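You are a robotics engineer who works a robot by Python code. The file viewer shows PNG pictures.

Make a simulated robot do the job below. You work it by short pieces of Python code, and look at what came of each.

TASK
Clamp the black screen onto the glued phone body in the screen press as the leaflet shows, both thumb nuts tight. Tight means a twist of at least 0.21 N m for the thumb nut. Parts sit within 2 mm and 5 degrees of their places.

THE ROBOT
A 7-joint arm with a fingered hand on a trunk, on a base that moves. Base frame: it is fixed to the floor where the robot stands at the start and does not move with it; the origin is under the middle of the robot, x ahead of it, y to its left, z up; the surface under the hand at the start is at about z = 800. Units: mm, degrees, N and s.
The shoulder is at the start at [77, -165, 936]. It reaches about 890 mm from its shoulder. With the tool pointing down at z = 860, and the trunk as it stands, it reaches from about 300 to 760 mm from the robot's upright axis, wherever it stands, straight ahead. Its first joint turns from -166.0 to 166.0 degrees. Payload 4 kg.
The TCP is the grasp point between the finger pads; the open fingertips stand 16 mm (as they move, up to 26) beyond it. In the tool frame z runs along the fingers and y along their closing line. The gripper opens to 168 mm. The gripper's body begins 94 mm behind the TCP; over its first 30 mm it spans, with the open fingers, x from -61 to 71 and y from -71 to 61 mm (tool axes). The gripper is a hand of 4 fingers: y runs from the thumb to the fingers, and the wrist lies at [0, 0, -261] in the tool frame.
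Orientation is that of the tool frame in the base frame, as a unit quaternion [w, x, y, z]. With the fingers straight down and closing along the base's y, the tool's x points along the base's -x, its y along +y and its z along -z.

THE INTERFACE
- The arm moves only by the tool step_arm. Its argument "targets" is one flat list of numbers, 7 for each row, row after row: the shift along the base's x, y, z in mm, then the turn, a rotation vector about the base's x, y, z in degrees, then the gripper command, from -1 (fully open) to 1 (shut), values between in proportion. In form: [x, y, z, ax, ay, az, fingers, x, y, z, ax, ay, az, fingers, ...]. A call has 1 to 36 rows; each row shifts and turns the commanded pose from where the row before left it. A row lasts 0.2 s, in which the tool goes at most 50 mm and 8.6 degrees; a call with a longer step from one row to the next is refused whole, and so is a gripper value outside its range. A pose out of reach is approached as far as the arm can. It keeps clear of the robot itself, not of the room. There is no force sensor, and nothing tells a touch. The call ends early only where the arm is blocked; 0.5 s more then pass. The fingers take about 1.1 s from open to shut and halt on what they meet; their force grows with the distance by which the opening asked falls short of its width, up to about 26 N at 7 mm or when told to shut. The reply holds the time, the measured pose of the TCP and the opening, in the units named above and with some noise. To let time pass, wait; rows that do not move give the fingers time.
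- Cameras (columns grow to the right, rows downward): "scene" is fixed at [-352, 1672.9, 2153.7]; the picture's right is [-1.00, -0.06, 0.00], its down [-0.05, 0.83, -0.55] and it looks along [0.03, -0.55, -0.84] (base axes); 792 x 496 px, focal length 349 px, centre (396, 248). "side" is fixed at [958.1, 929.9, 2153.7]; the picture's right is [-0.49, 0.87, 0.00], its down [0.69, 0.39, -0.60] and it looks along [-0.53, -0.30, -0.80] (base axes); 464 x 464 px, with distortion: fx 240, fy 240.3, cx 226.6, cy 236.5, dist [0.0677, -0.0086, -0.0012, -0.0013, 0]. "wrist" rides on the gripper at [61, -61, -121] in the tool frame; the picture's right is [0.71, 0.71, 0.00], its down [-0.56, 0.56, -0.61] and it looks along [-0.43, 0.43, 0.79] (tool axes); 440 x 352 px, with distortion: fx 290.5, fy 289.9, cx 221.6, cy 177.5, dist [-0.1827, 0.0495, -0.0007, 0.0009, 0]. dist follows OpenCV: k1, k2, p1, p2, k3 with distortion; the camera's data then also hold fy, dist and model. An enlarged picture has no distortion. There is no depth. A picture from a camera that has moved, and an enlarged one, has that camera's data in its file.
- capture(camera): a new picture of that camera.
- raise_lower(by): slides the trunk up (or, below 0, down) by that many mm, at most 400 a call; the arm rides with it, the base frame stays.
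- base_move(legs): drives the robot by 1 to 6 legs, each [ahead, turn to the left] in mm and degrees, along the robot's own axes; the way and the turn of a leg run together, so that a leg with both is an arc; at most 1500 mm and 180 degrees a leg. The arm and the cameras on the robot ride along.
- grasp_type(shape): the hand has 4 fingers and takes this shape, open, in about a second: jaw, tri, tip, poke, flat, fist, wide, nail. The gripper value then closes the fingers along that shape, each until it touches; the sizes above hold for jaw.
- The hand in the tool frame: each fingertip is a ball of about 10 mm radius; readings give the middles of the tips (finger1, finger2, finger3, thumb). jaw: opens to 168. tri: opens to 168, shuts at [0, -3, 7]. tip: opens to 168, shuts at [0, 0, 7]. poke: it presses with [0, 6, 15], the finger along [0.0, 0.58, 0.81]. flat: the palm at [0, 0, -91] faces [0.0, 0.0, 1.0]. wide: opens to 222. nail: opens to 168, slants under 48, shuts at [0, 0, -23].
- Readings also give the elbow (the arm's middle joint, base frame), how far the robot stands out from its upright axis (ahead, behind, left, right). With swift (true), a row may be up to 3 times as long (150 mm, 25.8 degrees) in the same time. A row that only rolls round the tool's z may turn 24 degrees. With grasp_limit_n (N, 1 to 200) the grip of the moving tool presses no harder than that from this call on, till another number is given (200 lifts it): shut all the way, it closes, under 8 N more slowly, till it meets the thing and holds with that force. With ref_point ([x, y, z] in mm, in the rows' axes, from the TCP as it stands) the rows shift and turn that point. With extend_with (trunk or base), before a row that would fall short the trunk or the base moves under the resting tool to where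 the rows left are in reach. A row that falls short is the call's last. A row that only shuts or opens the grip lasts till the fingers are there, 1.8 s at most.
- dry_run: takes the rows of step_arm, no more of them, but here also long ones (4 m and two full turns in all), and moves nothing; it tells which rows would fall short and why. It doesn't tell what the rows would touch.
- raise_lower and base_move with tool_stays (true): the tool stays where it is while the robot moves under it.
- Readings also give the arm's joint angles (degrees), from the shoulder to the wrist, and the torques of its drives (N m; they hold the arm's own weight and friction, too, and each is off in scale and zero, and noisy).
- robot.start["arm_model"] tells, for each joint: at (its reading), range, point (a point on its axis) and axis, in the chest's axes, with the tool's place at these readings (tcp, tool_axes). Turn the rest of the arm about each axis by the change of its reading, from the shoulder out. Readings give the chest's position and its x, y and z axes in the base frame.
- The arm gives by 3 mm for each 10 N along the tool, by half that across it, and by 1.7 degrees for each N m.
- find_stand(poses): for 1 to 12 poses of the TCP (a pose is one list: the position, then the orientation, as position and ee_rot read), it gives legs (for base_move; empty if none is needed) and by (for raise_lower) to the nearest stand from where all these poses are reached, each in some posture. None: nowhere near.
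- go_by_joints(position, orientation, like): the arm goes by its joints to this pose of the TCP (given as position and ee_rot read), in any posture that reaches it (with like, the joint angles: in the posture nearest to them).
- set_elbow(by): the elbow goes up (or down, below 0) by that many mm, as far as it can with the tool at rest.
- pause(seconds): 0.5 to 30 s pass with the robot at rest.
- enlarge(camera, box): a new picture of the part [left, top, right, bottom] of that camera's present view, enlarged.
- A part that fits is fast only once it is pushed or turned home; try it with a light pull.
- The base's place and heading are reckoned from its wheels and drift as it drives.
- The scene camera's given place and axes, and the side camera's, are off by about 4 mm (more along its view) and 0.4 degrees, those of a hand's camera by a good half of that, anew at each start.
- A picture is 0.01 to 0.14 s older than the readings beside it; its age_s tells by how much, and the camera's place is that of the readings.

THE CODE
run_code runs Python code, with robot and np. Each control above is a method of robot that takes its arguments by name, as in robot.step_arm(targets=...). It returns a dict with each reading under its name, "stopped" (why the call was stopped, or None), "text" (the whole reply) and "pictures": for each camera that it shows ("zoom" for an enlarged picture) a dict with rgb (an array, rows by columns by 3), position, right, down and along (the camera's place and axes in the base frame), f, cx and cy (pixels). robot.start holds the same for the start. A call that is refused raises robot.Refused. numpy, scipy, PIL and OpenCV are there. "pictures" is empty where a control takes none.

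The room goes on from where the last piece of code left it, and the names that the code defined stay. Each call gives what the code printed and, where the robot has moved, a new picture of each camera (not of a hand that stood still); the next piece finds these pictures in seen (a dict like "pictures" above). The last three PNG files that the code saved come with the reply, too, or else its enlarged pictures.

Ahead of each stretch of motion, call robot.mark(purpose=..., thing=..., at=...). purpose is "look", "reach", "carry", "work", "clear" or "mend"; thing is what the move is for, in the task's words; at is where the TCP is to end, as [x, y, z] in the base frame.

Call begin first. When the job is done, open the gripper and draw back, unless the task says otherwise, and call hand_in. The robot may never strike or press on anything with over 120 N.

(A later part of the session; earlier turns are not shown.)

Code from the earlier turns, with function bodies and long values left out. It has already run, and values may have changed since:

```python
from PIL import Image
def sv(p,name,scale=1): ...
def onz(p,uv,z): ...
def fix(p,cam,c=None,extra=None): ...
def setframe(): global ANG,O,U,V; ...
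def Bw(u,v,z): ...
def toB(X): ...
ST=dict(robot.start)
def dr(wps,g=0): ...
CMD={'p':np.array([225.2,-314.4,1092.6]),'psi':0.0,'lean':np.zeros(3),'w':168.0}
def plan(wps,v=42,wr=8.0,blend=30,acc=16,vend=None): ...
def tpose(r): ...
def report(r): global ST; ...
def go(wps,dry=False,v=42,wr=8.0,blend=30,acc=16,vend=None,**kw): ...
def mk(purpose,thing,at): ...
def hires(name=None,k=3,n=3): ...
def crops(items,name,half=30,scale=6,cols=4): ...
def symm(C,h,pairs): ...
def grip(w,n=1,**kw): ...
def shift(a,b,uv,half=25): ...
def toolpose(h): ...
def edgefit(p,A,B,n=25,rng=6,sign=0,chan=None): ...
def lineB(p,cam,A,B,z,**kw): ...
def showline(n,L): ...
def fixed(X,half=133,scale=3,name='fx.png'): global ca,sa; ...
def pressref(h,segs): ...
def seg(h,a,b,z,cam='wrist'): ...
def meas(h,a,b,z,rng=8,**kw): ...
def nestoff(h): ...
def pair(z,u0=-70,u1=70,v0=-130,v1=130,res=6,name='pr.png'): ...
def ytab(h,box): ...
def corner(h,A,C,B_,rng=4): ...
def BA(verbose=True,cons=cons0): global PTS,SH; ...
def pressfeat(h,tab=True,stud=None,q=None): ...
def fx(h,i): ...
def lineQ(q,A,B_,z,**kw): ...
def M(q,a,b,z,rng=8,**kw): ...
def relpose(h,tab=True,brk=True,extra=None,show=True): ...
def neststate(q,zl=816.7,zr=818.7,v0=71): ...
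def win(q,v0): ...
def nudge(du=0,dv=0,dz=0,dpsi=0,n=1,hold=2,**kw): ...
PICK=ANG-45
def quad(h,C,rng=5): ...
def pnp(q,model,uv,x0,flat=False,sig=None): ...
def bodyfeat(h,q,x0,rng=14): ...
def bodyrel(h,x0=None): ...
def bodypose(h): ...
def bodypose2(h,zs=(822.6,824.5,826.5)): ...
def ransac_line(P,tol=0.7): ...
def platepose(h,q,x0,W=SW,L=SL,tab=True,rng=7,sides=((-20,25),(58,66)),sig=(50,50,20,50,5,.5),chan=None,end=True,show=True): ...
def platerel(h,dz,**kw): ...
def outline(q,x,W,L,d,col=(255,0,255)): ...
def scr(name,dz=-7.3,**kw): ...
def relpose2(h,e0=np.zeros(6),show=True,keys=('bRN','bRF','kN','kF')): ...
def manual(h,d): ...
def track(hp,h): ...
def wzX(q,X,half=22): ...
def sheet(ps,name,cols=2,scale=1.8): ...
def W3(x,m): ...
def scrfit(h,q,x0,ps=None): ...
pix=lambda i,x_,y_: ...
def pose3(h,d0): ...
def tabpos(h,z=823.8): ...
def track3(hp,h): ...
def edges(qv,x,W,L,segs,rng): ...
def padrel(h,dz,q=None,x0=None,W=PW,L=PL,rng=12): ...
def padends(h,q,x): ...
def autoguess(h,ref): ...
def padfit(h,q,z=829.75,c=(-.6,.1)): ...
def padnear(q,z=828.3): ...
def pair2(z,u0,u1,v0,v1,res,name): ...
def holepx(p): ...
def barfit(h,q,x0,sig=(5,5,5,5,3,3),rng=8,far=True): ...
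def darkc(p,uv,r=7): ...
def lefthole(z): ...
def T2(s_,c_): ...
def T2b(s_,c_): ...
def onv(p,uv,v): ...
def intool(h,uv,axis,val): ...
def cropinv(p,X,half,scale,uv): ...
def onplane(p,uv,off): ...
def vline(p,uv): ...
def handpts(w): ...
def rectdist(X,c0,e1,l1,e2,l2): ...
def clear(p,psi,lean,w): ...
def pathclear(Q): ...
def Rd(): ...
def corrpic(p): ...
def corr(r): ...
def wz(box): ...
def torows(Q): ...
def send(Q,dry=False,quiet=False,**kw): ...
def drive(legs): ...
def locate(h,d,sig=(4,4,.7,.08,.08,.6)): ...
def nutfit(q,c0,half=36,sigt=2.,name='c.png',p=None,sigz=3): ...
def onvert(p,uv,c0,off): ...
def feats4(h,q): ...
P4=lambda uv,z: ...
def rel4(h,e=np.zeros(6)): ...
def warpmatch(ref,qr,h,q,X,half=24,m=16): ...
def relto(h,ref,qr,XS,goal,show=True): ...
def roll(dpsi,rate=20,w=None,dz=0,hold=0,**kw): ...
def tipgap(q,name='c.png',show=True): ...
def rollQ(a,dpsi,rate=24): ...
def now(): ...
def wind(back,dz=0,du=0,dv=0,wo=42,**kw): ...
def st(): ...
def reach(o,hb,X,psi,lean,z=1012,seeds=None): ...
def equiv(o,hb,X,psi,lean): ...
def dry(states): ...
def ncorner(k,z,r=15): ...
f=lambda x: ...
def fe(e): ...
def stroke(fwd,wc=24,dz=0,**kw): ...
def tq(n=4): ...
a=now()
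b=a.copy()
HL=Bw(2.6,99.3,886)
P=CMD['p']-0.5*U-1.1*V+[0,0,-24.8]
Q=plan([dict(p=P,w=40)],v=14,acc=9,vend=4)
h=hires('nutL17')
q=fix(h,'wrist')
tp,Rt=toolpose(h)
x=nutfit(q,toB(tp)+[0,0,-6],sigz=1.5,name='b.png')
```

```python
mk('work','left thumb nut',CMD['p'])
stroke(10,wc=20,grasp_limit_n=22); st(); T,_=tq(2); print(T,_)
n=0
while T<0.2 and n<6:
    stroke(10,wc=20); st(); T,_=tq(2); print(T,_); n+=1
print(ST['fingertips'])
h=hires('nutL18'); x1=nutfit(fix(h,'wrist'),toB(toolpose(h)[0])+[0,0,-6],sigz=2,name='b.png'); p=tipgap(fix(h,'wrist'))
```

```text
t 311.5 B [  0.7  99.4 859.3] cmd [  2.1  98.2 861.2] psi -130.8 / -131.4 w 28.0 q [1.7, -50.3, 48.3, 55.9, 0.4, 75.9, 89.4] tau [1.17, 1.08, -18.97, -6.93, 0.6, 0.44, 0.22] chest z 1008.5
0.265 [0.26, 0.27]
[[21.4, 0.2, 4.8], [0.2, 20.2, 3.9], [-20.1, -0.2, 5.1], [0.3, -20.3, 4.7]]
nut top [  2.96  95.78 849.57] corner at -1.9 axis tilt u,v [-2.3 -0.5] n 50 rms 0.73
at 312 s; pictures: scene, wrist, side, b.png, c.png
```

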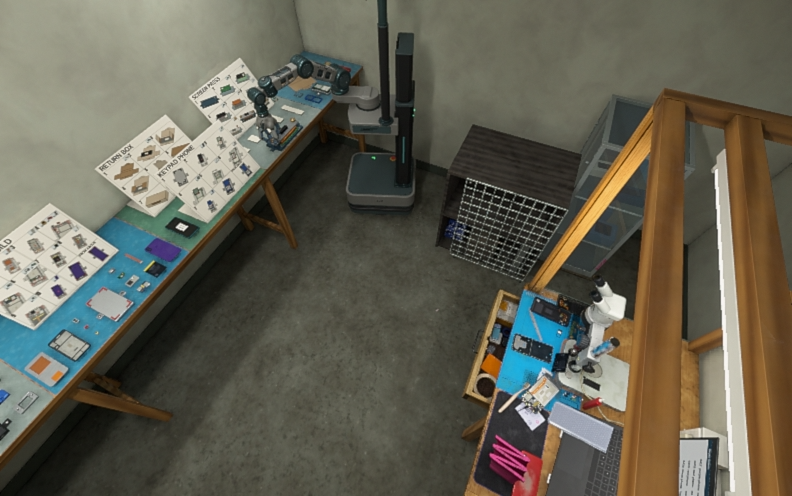

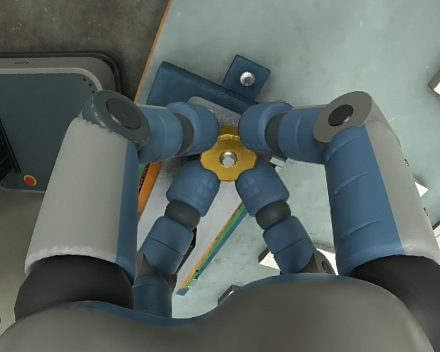

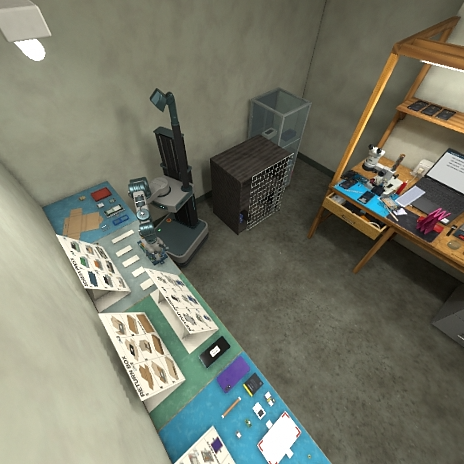

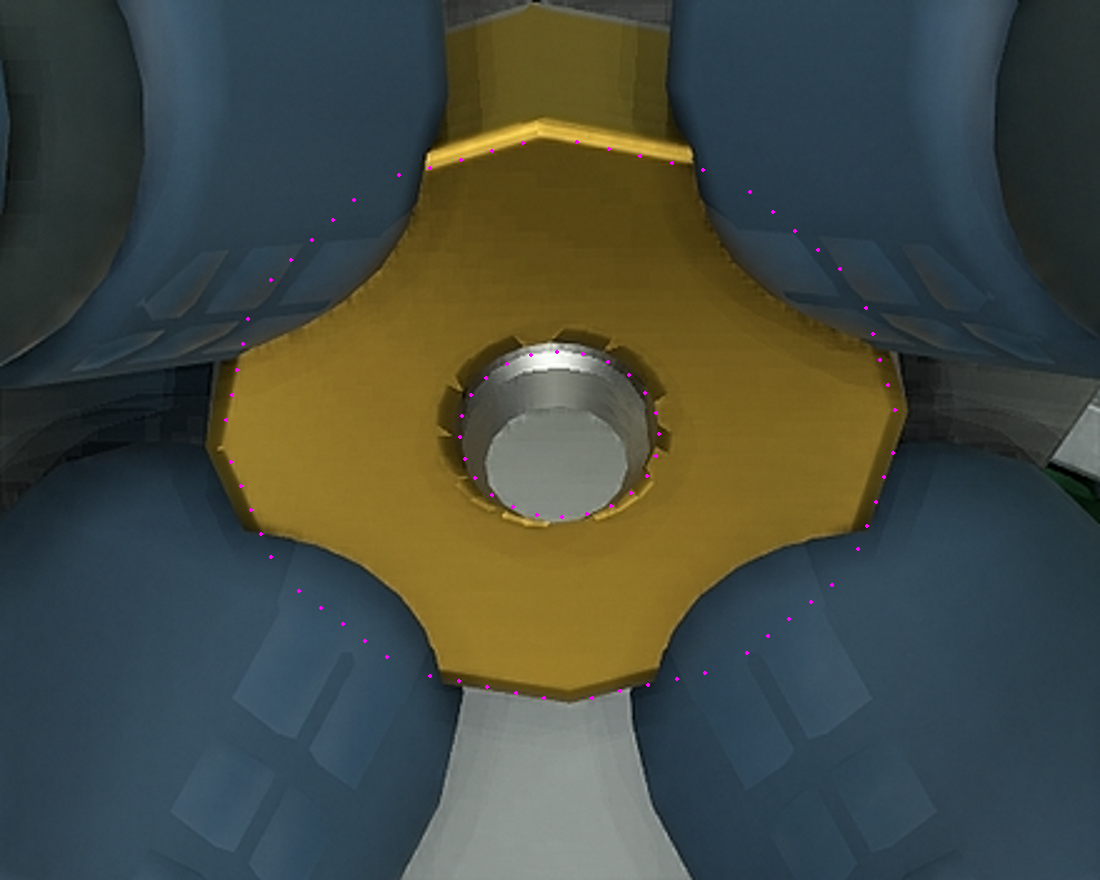

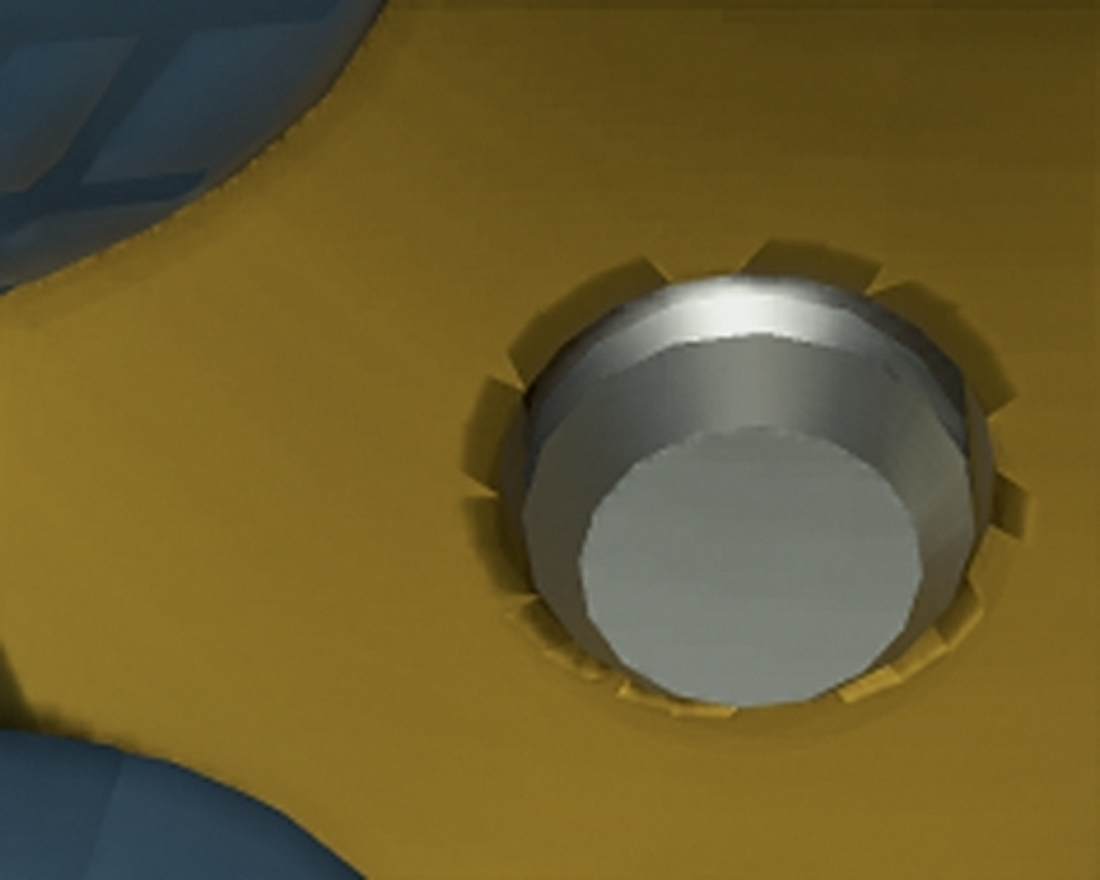

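```python
n=0
while T<0.35 and n<4:
    stroke(5,wc=20); st(); T,_=tq(3); print(T,_); n+=1
    h=hires('nutL19'); x1=nutfit(fix(h,'wrist'),toB(toolpose(h)[0])+[0,0,-6],sigz=1,name='b.png')
print(ST['fingertips'])
```

```text
t 313.4 B [  0.7  99.4 859.5] cmd [  2.1  98.2 861.2] psi -135.7 / -136.4 w 28.0 q [1.3, -49.9, 48.1, 56.3, 0.7, 75.8, 94.2] tau [1.58, 0.64, -21.39, -8.38, 0.43, 0.08, 0.25] chest z 1008.8
0.263 [0.26, 0.25, 0.28]
nut top [  2.13  97.09 850.76] corner at -6.2 axis tilt u,v [ 1.9 -0.1] n 48 rms 0.72
t 315.5 B [  0.9  99.7 859.6] cmd [  2.1  98.2 861.2] psi -140.8 / -141.4 w 27.9 q [0.8, -49.2, 48.0, 56.5, 0.5, 75.8, 99.2] tau [0.01, 0.98, -22.07, -10.14, 0.52, -0.46, 0.32] chest z 1008.8
0.27 [0.27, 0.27, 0.27]
nut top [  1.54  94.77 849.01] corner at -10.4 axis tilt u,v [-2.4  0.1] n 54 rms 0.53
t 317.7 B [  0.9  99.7 859.7] cmd [  2.1  98.2 861.2] psi -145.8 / -146.4 w 27.9 q [0.4, -49.0, 47.7, 57.0, 1.2, 75.6, 103.7] tau [0.74, 1.45, -23.11, -10.54, 0.53, -0.52, 0.32] chest z 1008.8
0.3 [0.32, 0.3, 0.28]
nut top [  2.38  97.57 850.4 ] corner at -14.0 axis tilt u,v [-2. -1.] n 37 rms 0.54
t 319.9 B [  1.9 100.2 859.1] cmd [  2.1  98.2 861.2] psi -150.5 / -151.4 w 27.5 q [-0.1, -48.2, 47.6, 57.0, 0.7, 75.8, 108.7] tau [0.45, 0.2, -23.56, -10.52, 0.49, -0.66, 0.26] chest z 1008.8
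0.297 [0.29, 0.3, 0.3]
nut top [  1.44  97.5  850.83] corner at 11.1 axis tilt u,v [ 1.9 -0.8] n 42 rms 0.68
[[20.3, -0.4, 4.8], [0.2, 20.2, 3.9], [-20.9, -0.1, 5.9], [-0.1, -21.3, 4.8]]
at 321 s; pictures: scene, wrist, side, b.png
```

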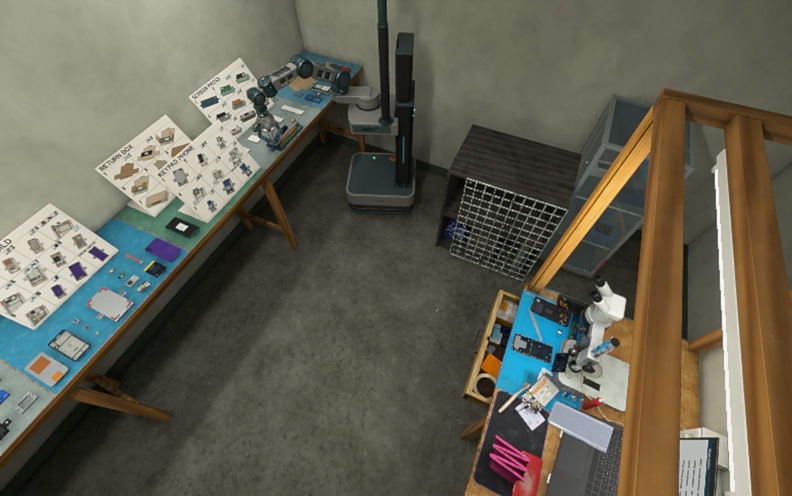

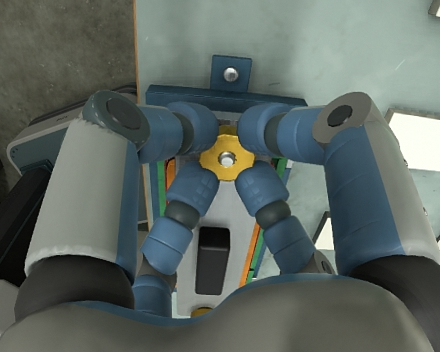

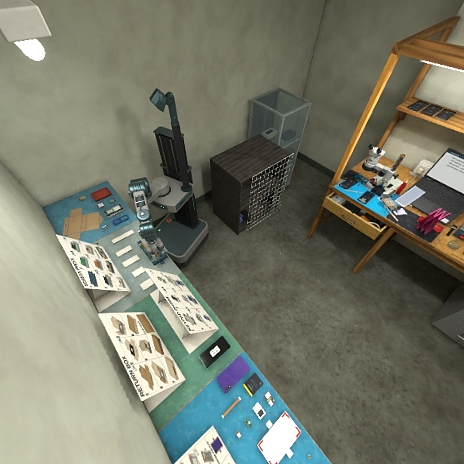

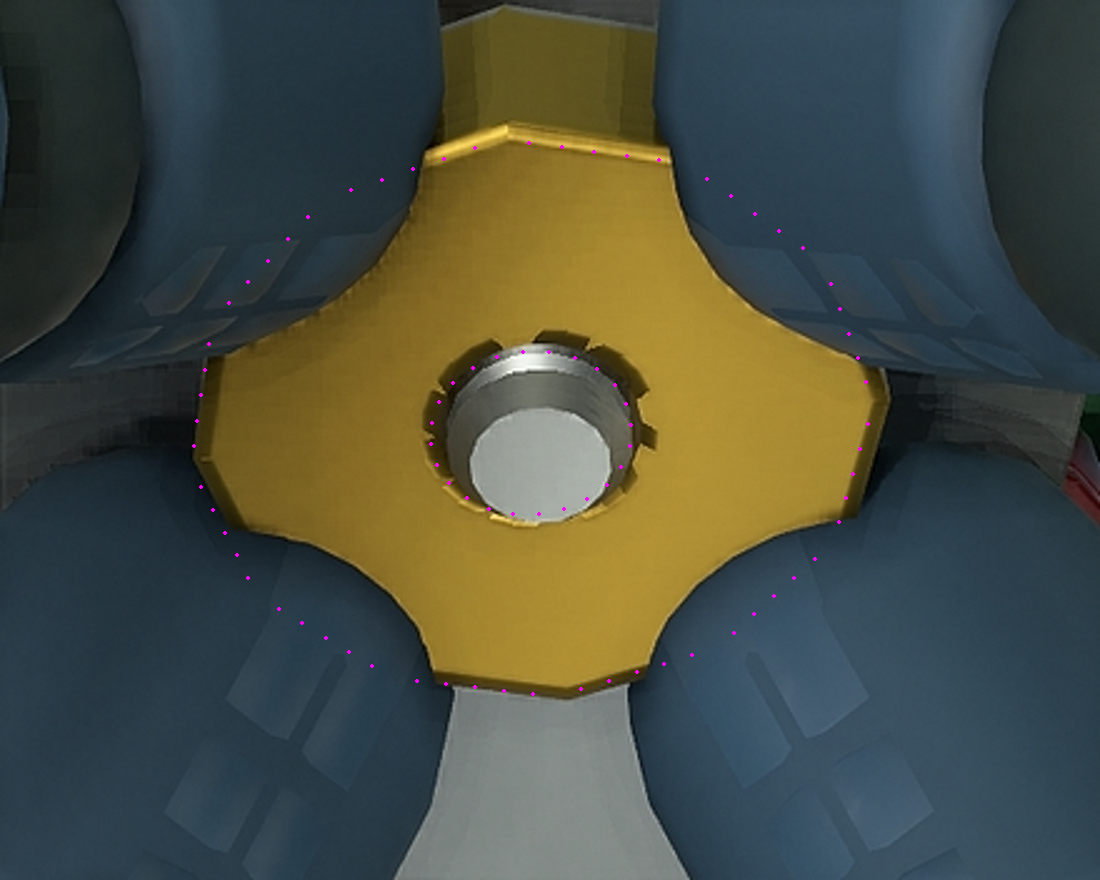

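```python
stroke(25,wc=20,dz=-0.7); st(); T,_=tq(4); print(T,_)
h=hires('nutL20'); x1=nutfit(fix(h,'wrist'),toB(toolpose(h)[0])+[0,0,-6],sigz=1,name='b.png'); print(ST['fingertips']); sv(h,'a.png')
```

```text
t 322.3 B [  1.8 100.1 859.1] cmd [  2.1  98.2 860.5] psi -175.8 / -176.4 w 27.8 q [0.6, -49.0, 48.6, 56.4, 0.3, 75.6, 134.3] tau [0.17, 0.27, -23.68, -10.6, 0.35, -0.77, 0.35] chest z 1013.5
0.363 [0.36, 0.36, 0.34, 0.39]
nut top [  0.96  97.78 853.34] corner at -11.4 axis tilt u,v [-2.3 -1. ] n 42 rms 0.74
[[20.3, -0.4, 4.8], [0.2, 20.2, 3.9], [-20.9, -0.1, 5.9], [-0.2, -19.9, 5.6]]
at 324 s; pictures: scene, wrist, side, b.png, a.png
```

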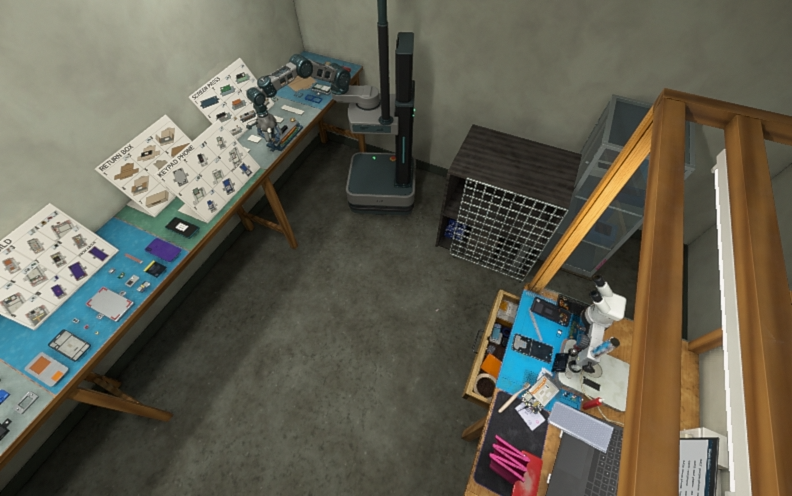

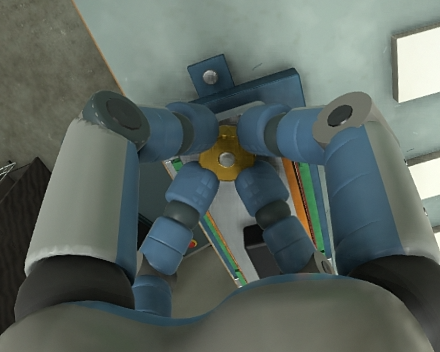

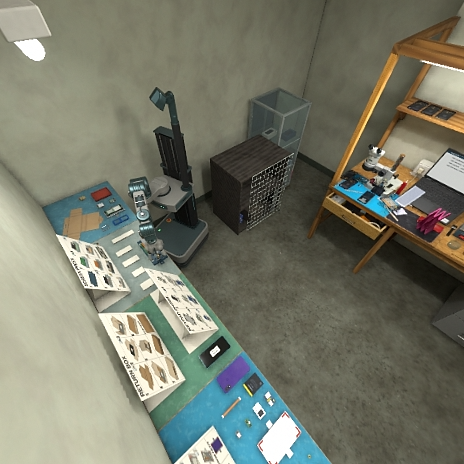

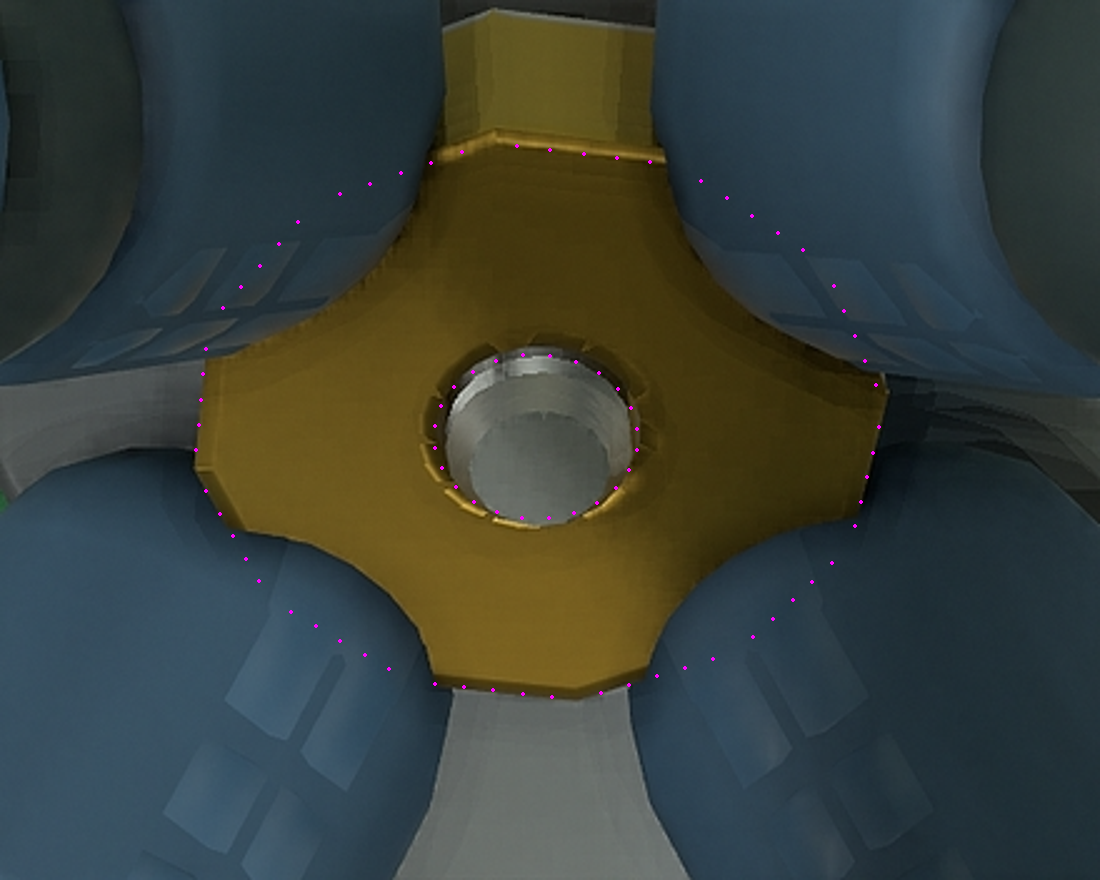

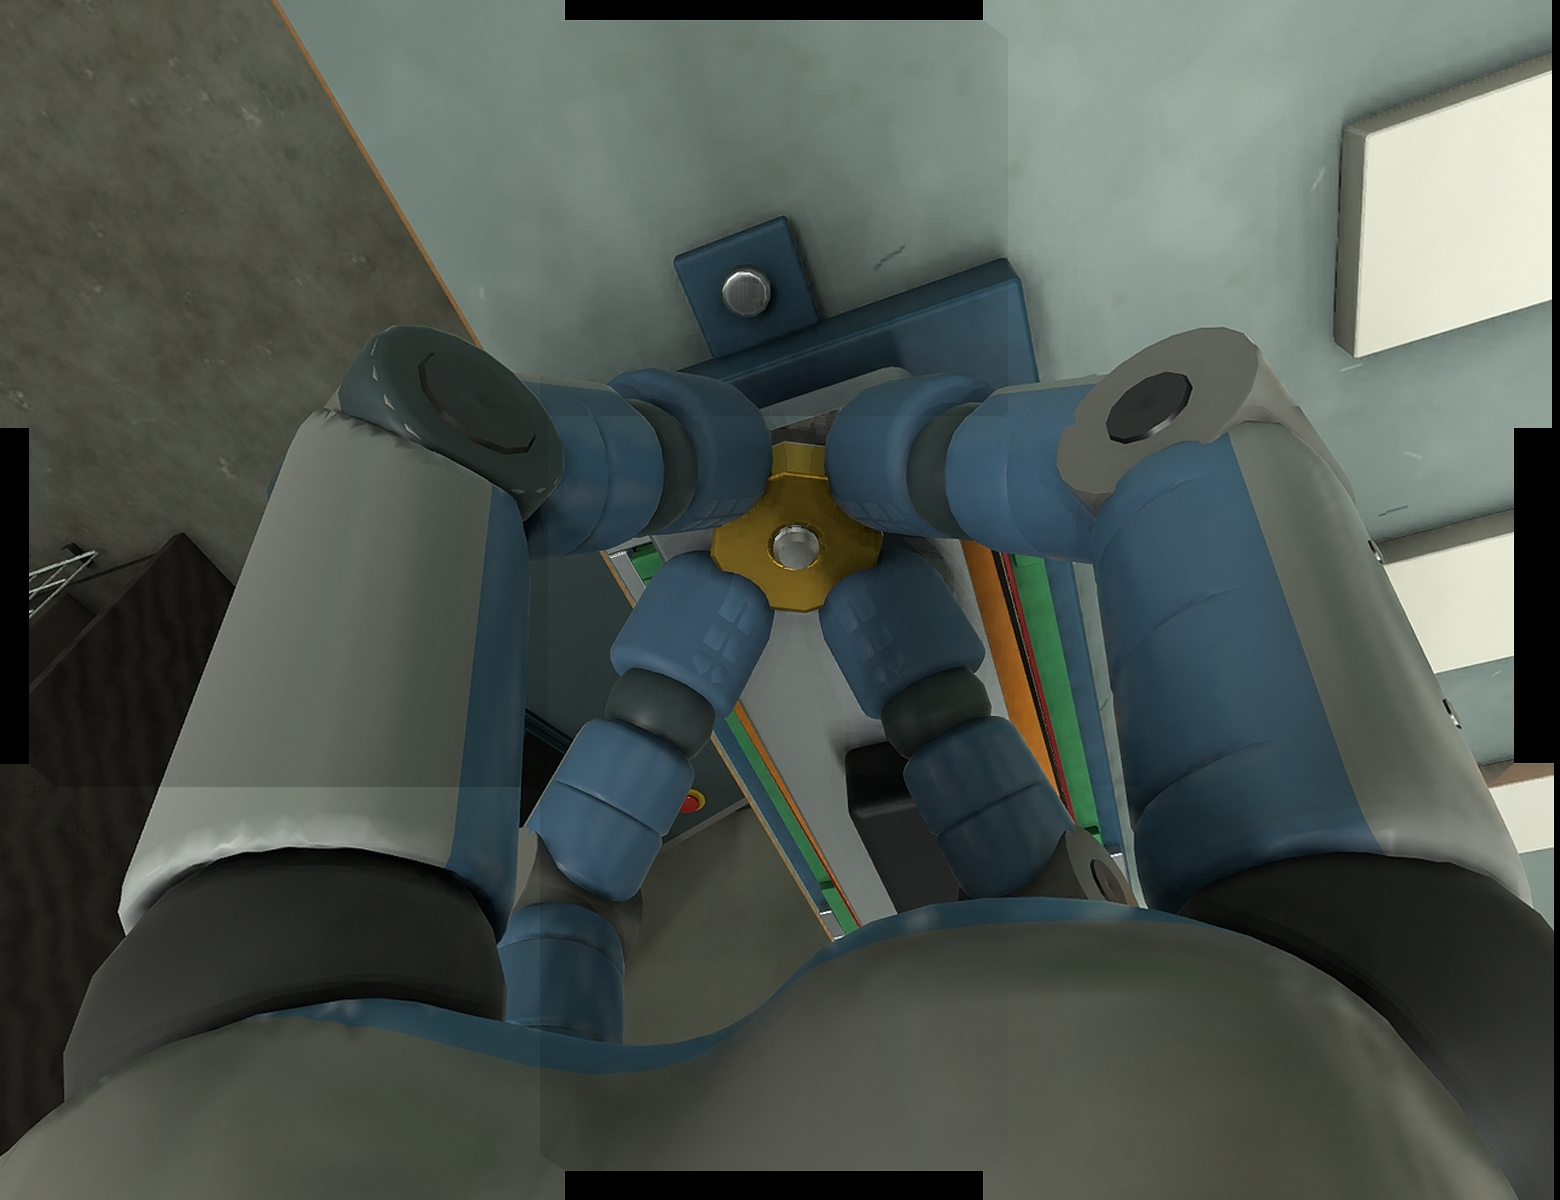

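```python
F=Bw(-5,0,985)
mk('clear','left thumb nut',F)
a=now(); b=a.copy(); b[7]=44; CMD['w']=44
Q=plan([dict(p=Bw(2.1,98.2,905),blend=20),dict(p=F,psi=PICK,w=110)],v=36,wr=8.3,acc=12,vend=10); print(len(Q),pathclear(Q))
CMD['w']=20
send(np.r_[[a,b],Q[1:],Q[-1:]])
h=hires('final'); sv(h,'a.png'); q=fix(h,'wrist')
fixed(Bw(0,0,830),half=110,scale=3)
```

```text
18 {'ret': 290.4, 'press': 191.1, 'key': 69.0, 'wall': 805.1, 'back': 353.9}
t 329.7 stop None | B [ -6.5  -0.6 986.2] err [-1.5 -0.6  1.2] psi -66.32 / -66.41 lean [ 0.04 -0.57  0.  ] w 109.1
  q [13.0, -61.2, 26.1, 68.0, 3.6, 85.5, 21.4] tau [0.27, -0.42, -14.03, -6.47, -0.05, -0.01, 0.01] chest [-105.7, -240.8, 1010.5]
  tips [[63.7, -0.1, 6.2], [-0.6, 63.7, 7.3], [-63.7, 0.1, 7.0], [0.7, -64.9, 6.8]]
at 330 s; pictures: scene, wrist, side, a.png, fx.png
```

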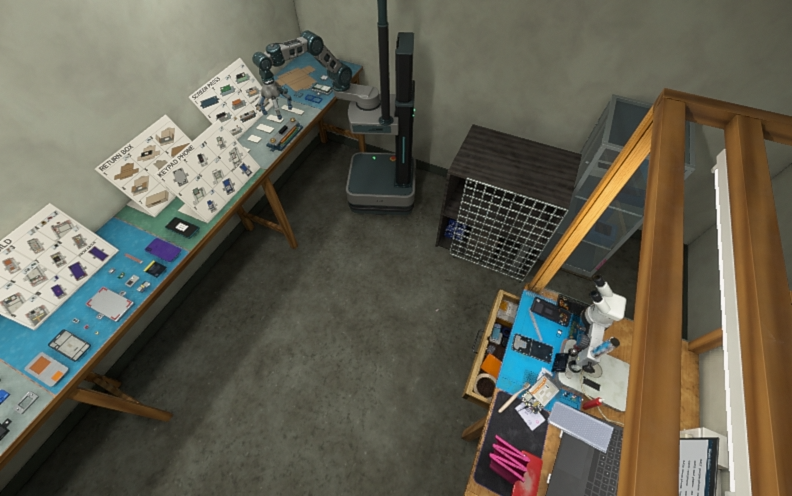

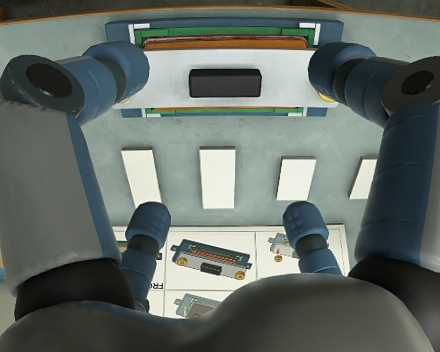

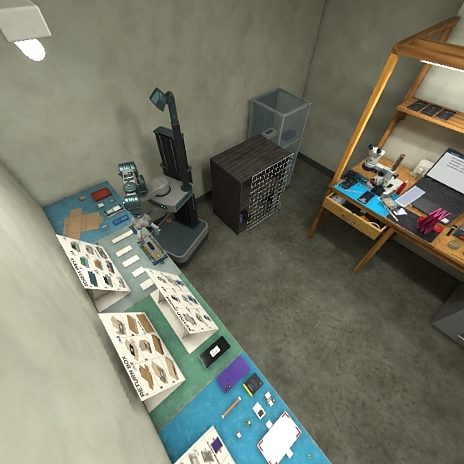

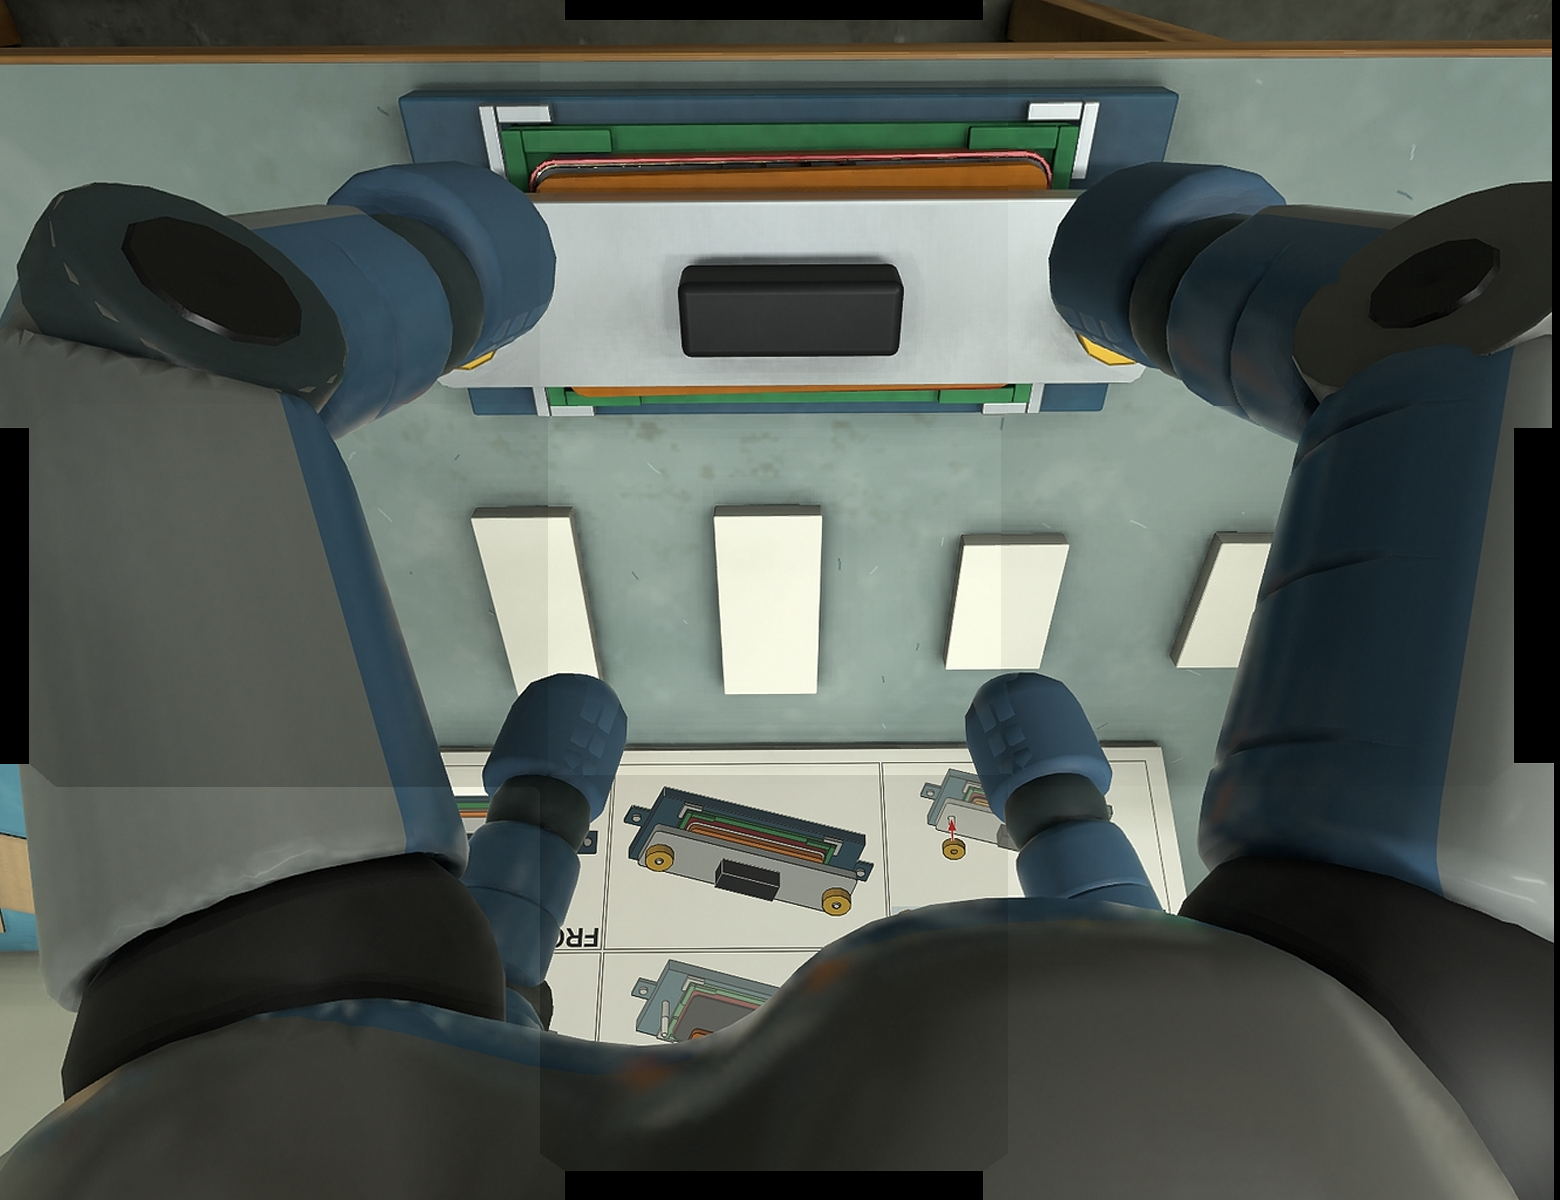

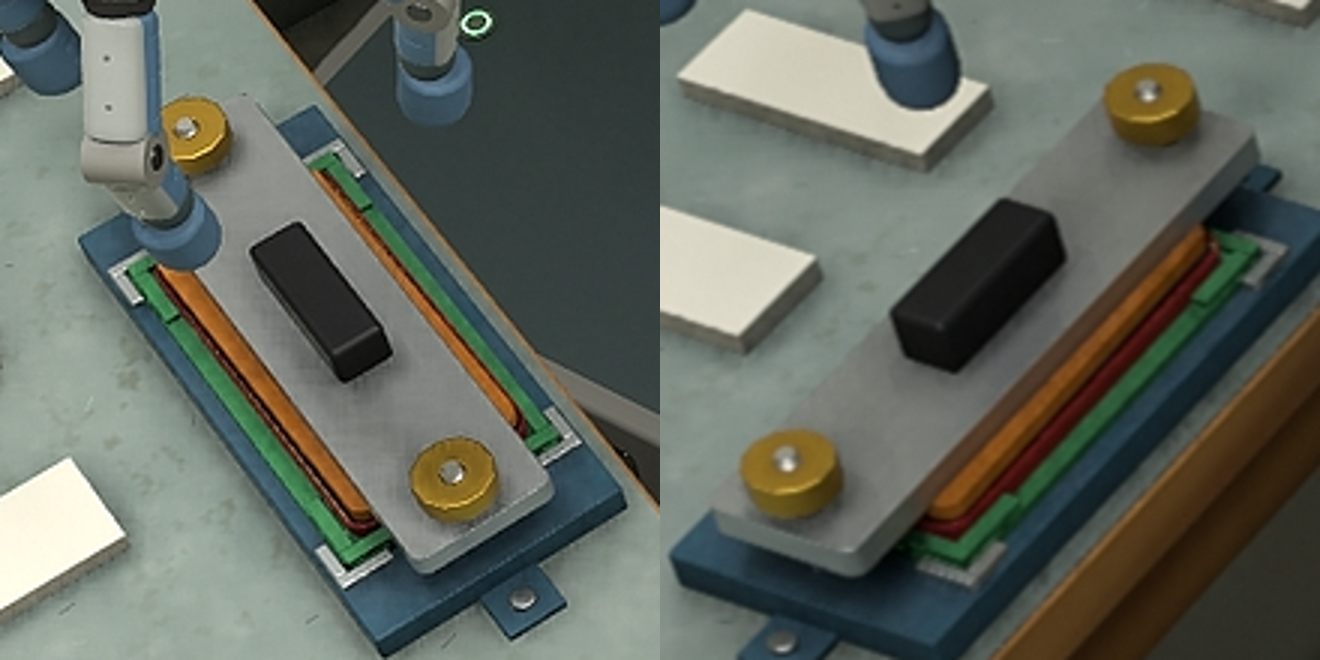

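```python
PZ=[]
out=Image.new('RGB',(1320,1500))
for k,vv in enumerate((-55,0,55)):
    p=wzX(q,Bw(-30,vv,820),36.7); PZ.append(p); im=Image.fromarray(p['rgb']).resize((1320,1056),Image.BICUBIC).crop((0,200,1320,700)); out.paste(im,(0,500*k))
out.save('b.png')
PF=[]
out=Image.new('RGB',(1320,1200))
for k,vv in enumerate((-55,0,55)):
    p=wzX(q,Bw(36,vv,820),36.7); PF.append(p); im=Image.fromarray(p['rgb']).resize((1320,1056),Image.BICUBIC).crop((0,328,1320,728)); out.paste(im,(0,400*k))
out.save('c.png')
```

```text
at 330 s; pictures: b.png, c.png
```

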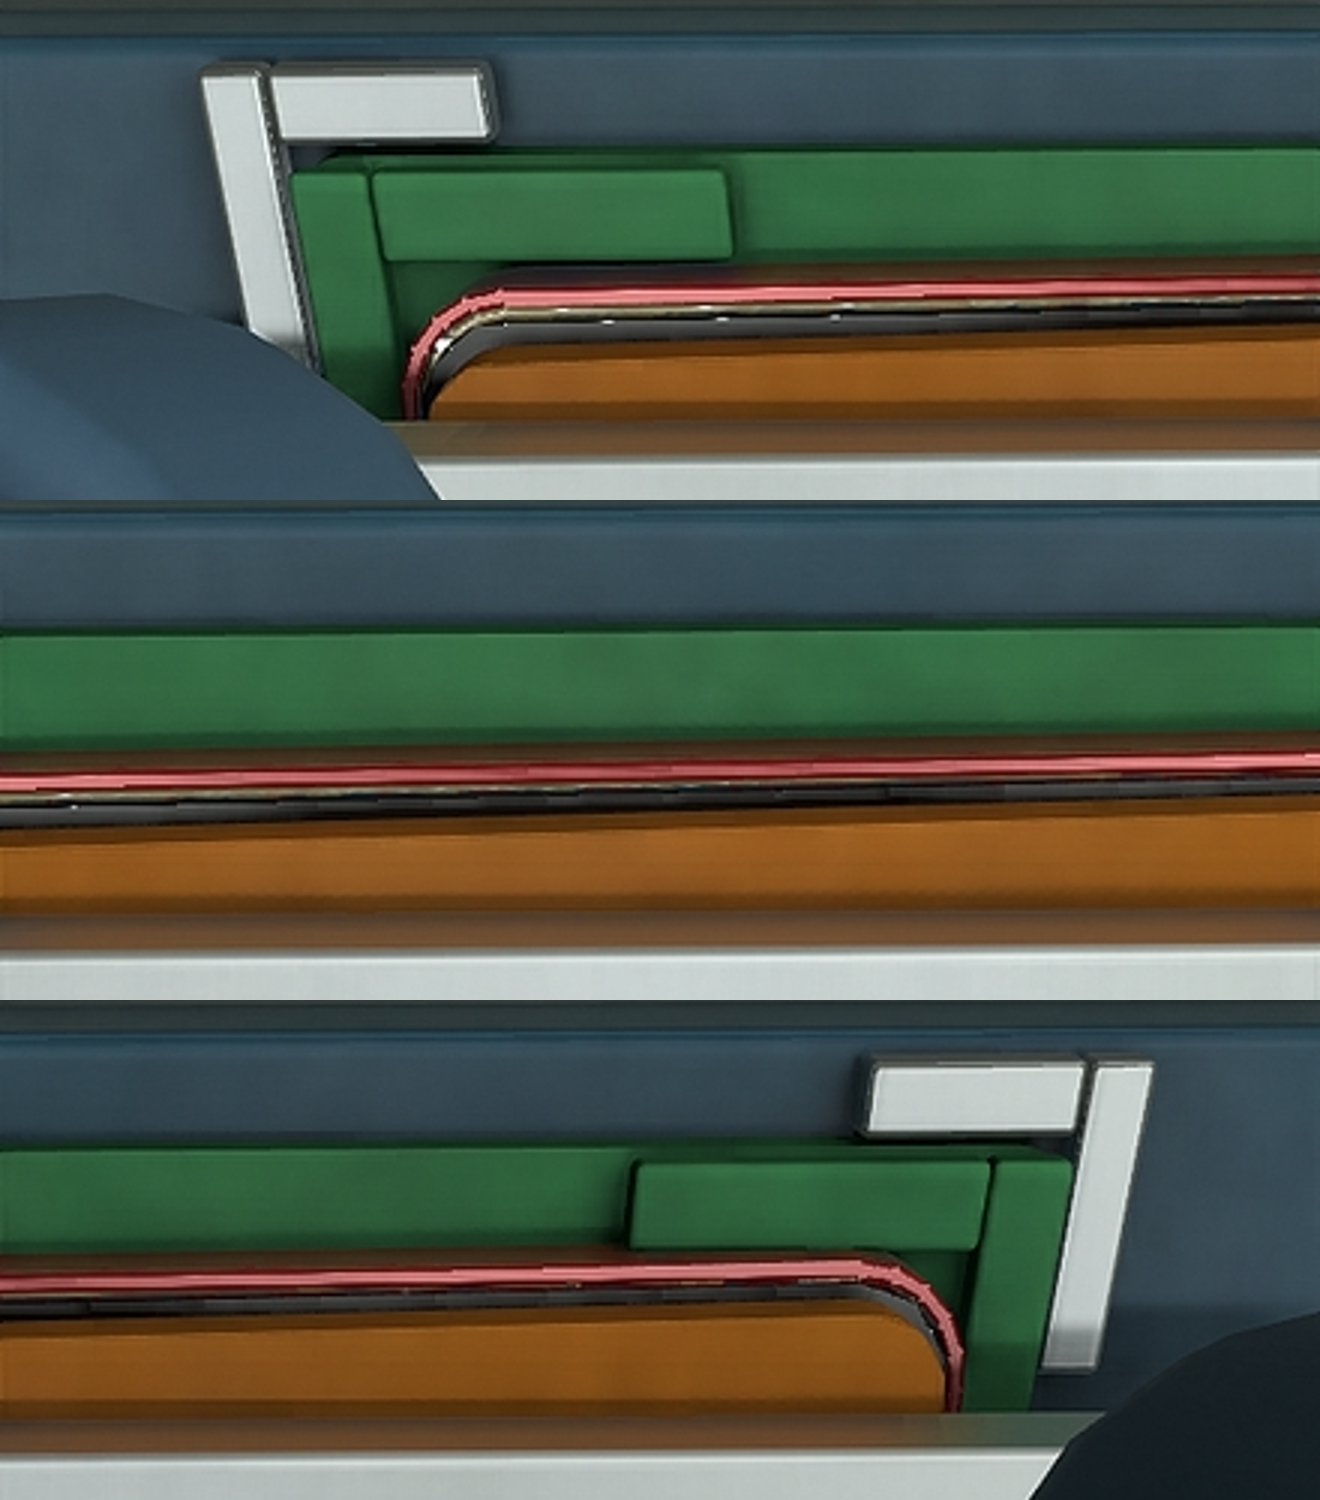

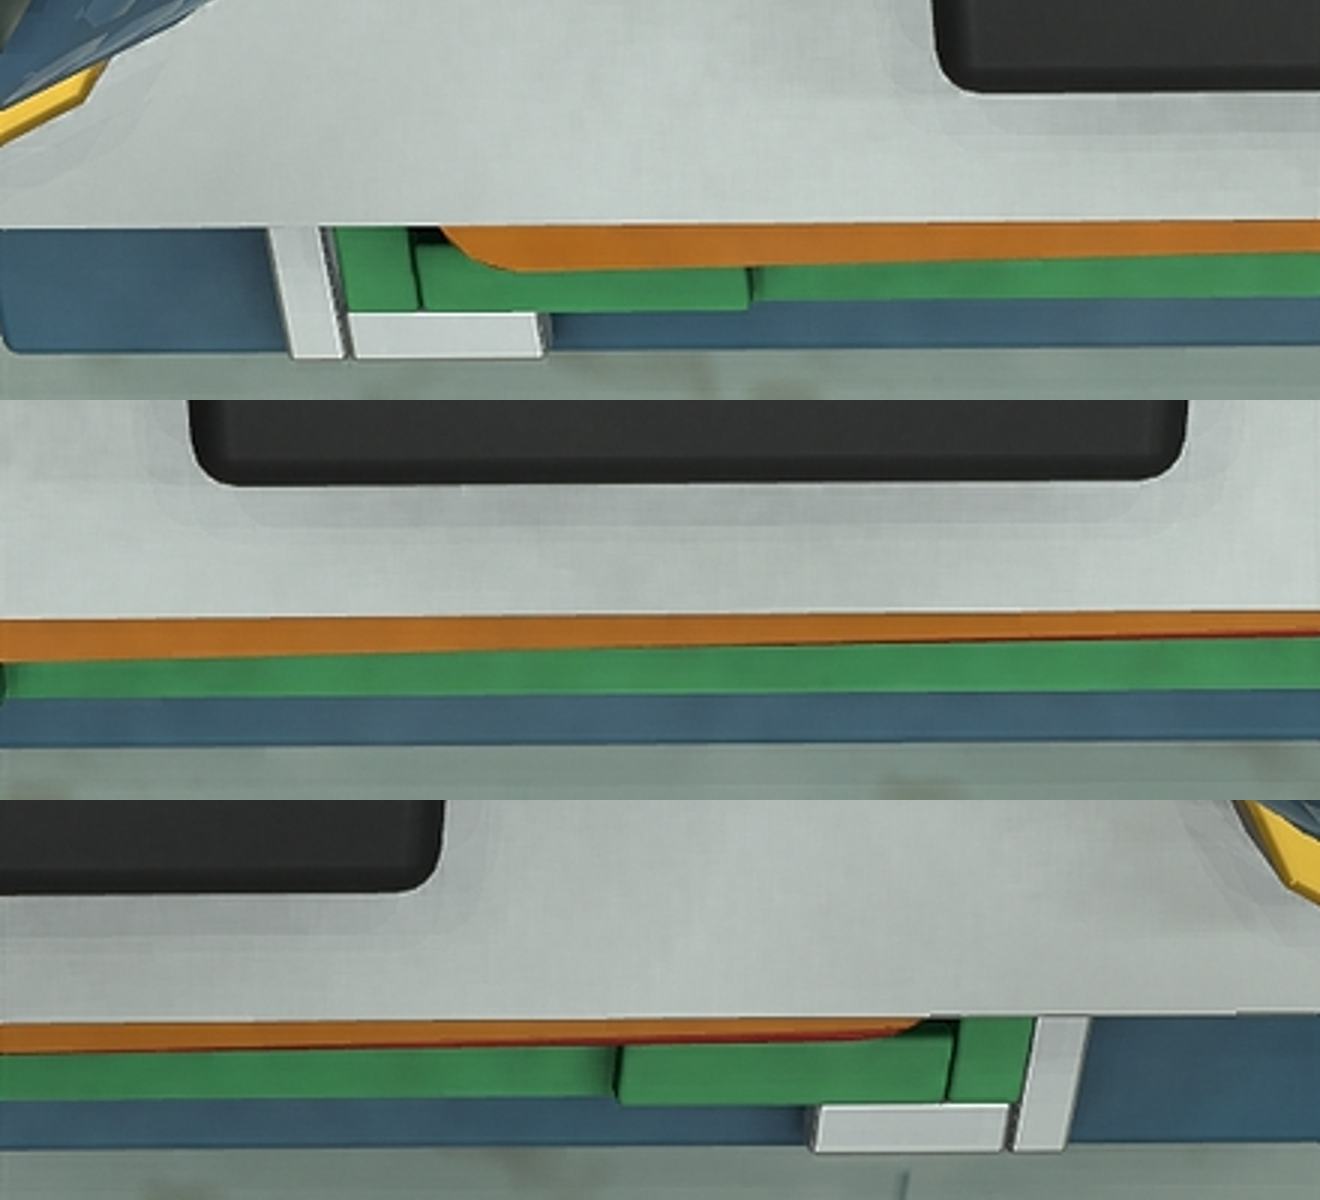

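```python
N=lambda k,x,y,z: toB(onz(PZ[k],(x/3,(y+200)/3),z))[:2]
Fz=lambda k,x,y,z: toB(onz(PF[k],(x/3,(y+328)/3),z))[:2]
bk=[N(0,205,75,815.2),N(2,1150,66,815.2),Fz(0,292,358,815.2),Fz(2,1064,350,815.2)]; print(np.round(bk,1)); C=np.mean(bk,0); dv_=(bk[1]+bk[3]-bk[0]-bk[2]); ya=np.arctan2(-dv_[0],dv_[1]); print('centre',C.round(2),'yaw',np.degrees(ya).round(2))
Rm=np.array([[np.cos(ya),np.sin(ya)],[-np.sin(ya),np.cos(ya)]]); L=lambda p:(Rm@(p-C)).round(2)
print('nest near',L(N(0,300,174,816.7)),L(N(2,1068,162,816.7)),'far',L(Fz(0,350,310,816.7)),L(Fz(2,1022,302,816.7)))
print('rim near',L(N(0,540,297,823.2)),L(N(2,820,268,823.2)),'ends',L(N(0,411,410,823.2)),L(N(2,955,400,823.2)))
print('screen near',L(N(0,540,322,823.3)),L(N(2,820,283,823.3)))
print('pad near',L(N(0,540,362,828.3)),L(N(2,820,314,828.3)),'far',L(Fz(0,540,271,828.3)),L(Fz(2,820,232,828.3)),'ends',L(N(0,430,418,828.3)),L(N(2,943,410,828.3)))
print('bar near',L(N(0,600,459,838.3)),L(N(2,900,452,838.3)),'far',L(Fz(0,300,227,838.3)),L(Fz(2,1100,213,838.3)))
z=robot.enlarge(camera='scene',box=[170,20,400,235]); z=robot.enlarge(camera='side',box=[30,170,250,390])
s0=robot.start['pictures']; o=Image.new('RGB',(1500,1000))
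for k,(cam,box) in enumerate((('scene',(100,40,400,240)),('side',(20,170,290,350)))):
    o.paste(Image.fromarray(s0[cam]['rgb']).crop(box).resize((750,500),Image.LANCZOS),(0,500*k)); o.paste(Image.fromarray(robot.capture(camera=cam)['pictures'][cam]['rgb']).crop(box).resize((750,500),Image.LANCZOS),(750,500*k))
o.save('b.png')
```

```text
[[-47.8 -88.3]
 [-48.3  90.9]
 [ 50.1 -88.4]
 [ 49.7  91.6]]
centre [0.92 1.47] yaw 0.16
nest near [-42.79 -83.62] [-43.09  84.48] far [ 44.1 -84.2] [44.1  85.38]
rim near [-35.84 -65.96] [-37.42  65.82] ends [-28.24 -76.72] [-28.47  77.33]
screen near [-34.19 -66.2 ] [-36.45  65.96]
pad near [-32.59 -65.51] [-35.42  65.02] far [ 35.47 -66.11] [32.76 65.49] ends [-28.86 -74.11] [-28.97  75.08]
bar near [-28.42 -60.04] [-28.53  69.63] far [ 27.27 -80.71] [26.85 82.99]
at 330 s; pictures: b.png
```

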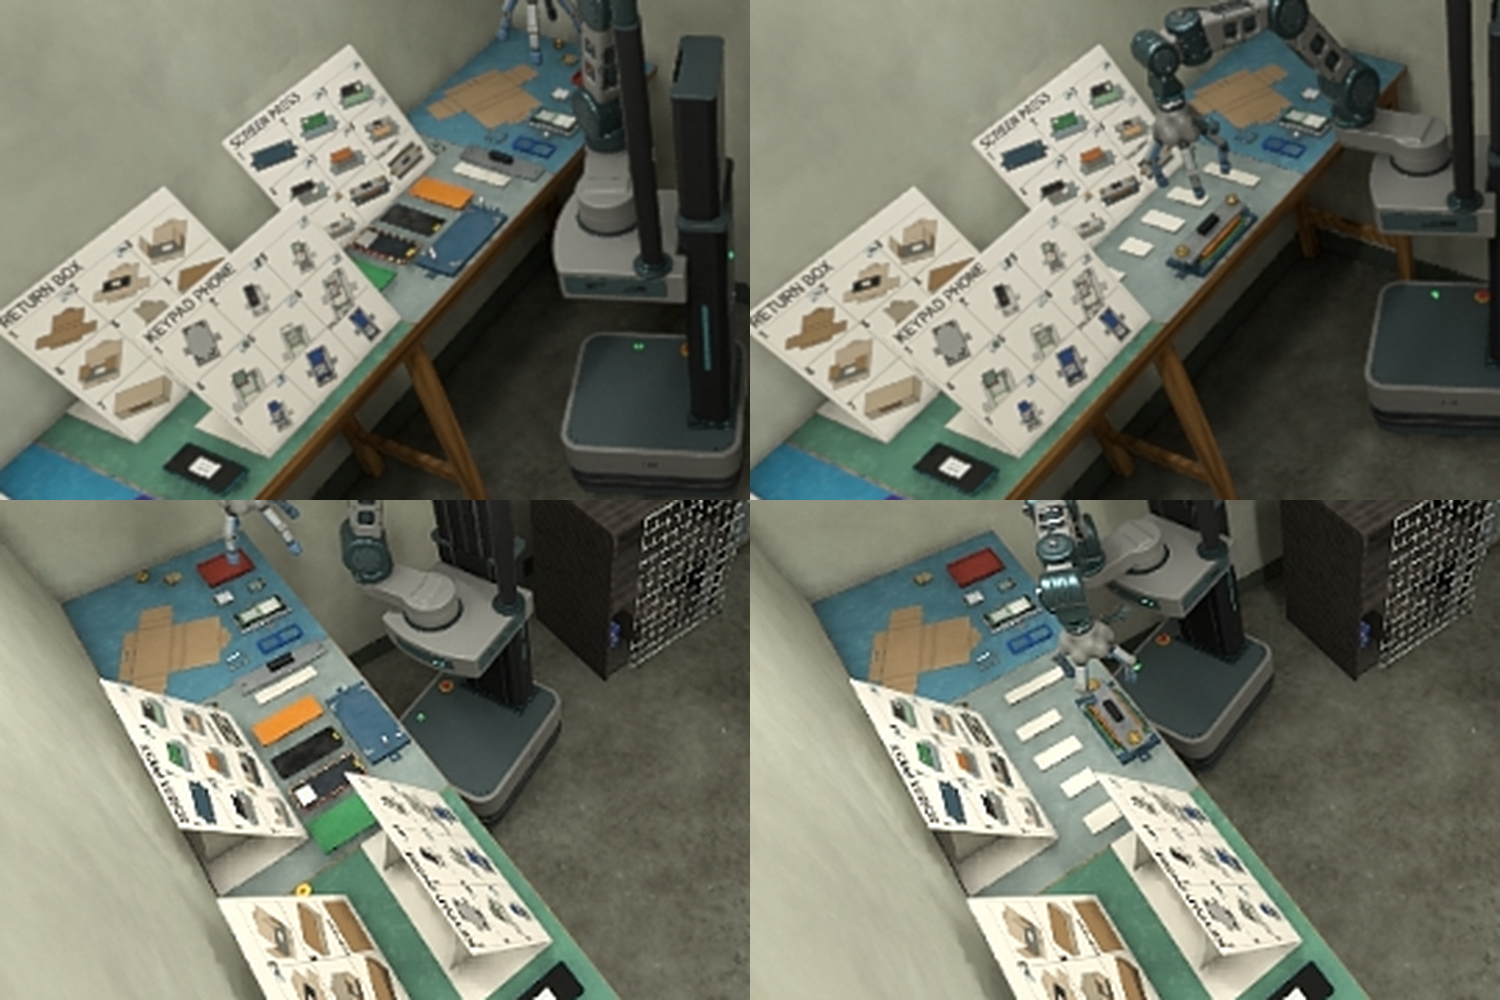

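Request:
hand_in()

```text
Handed in.
```

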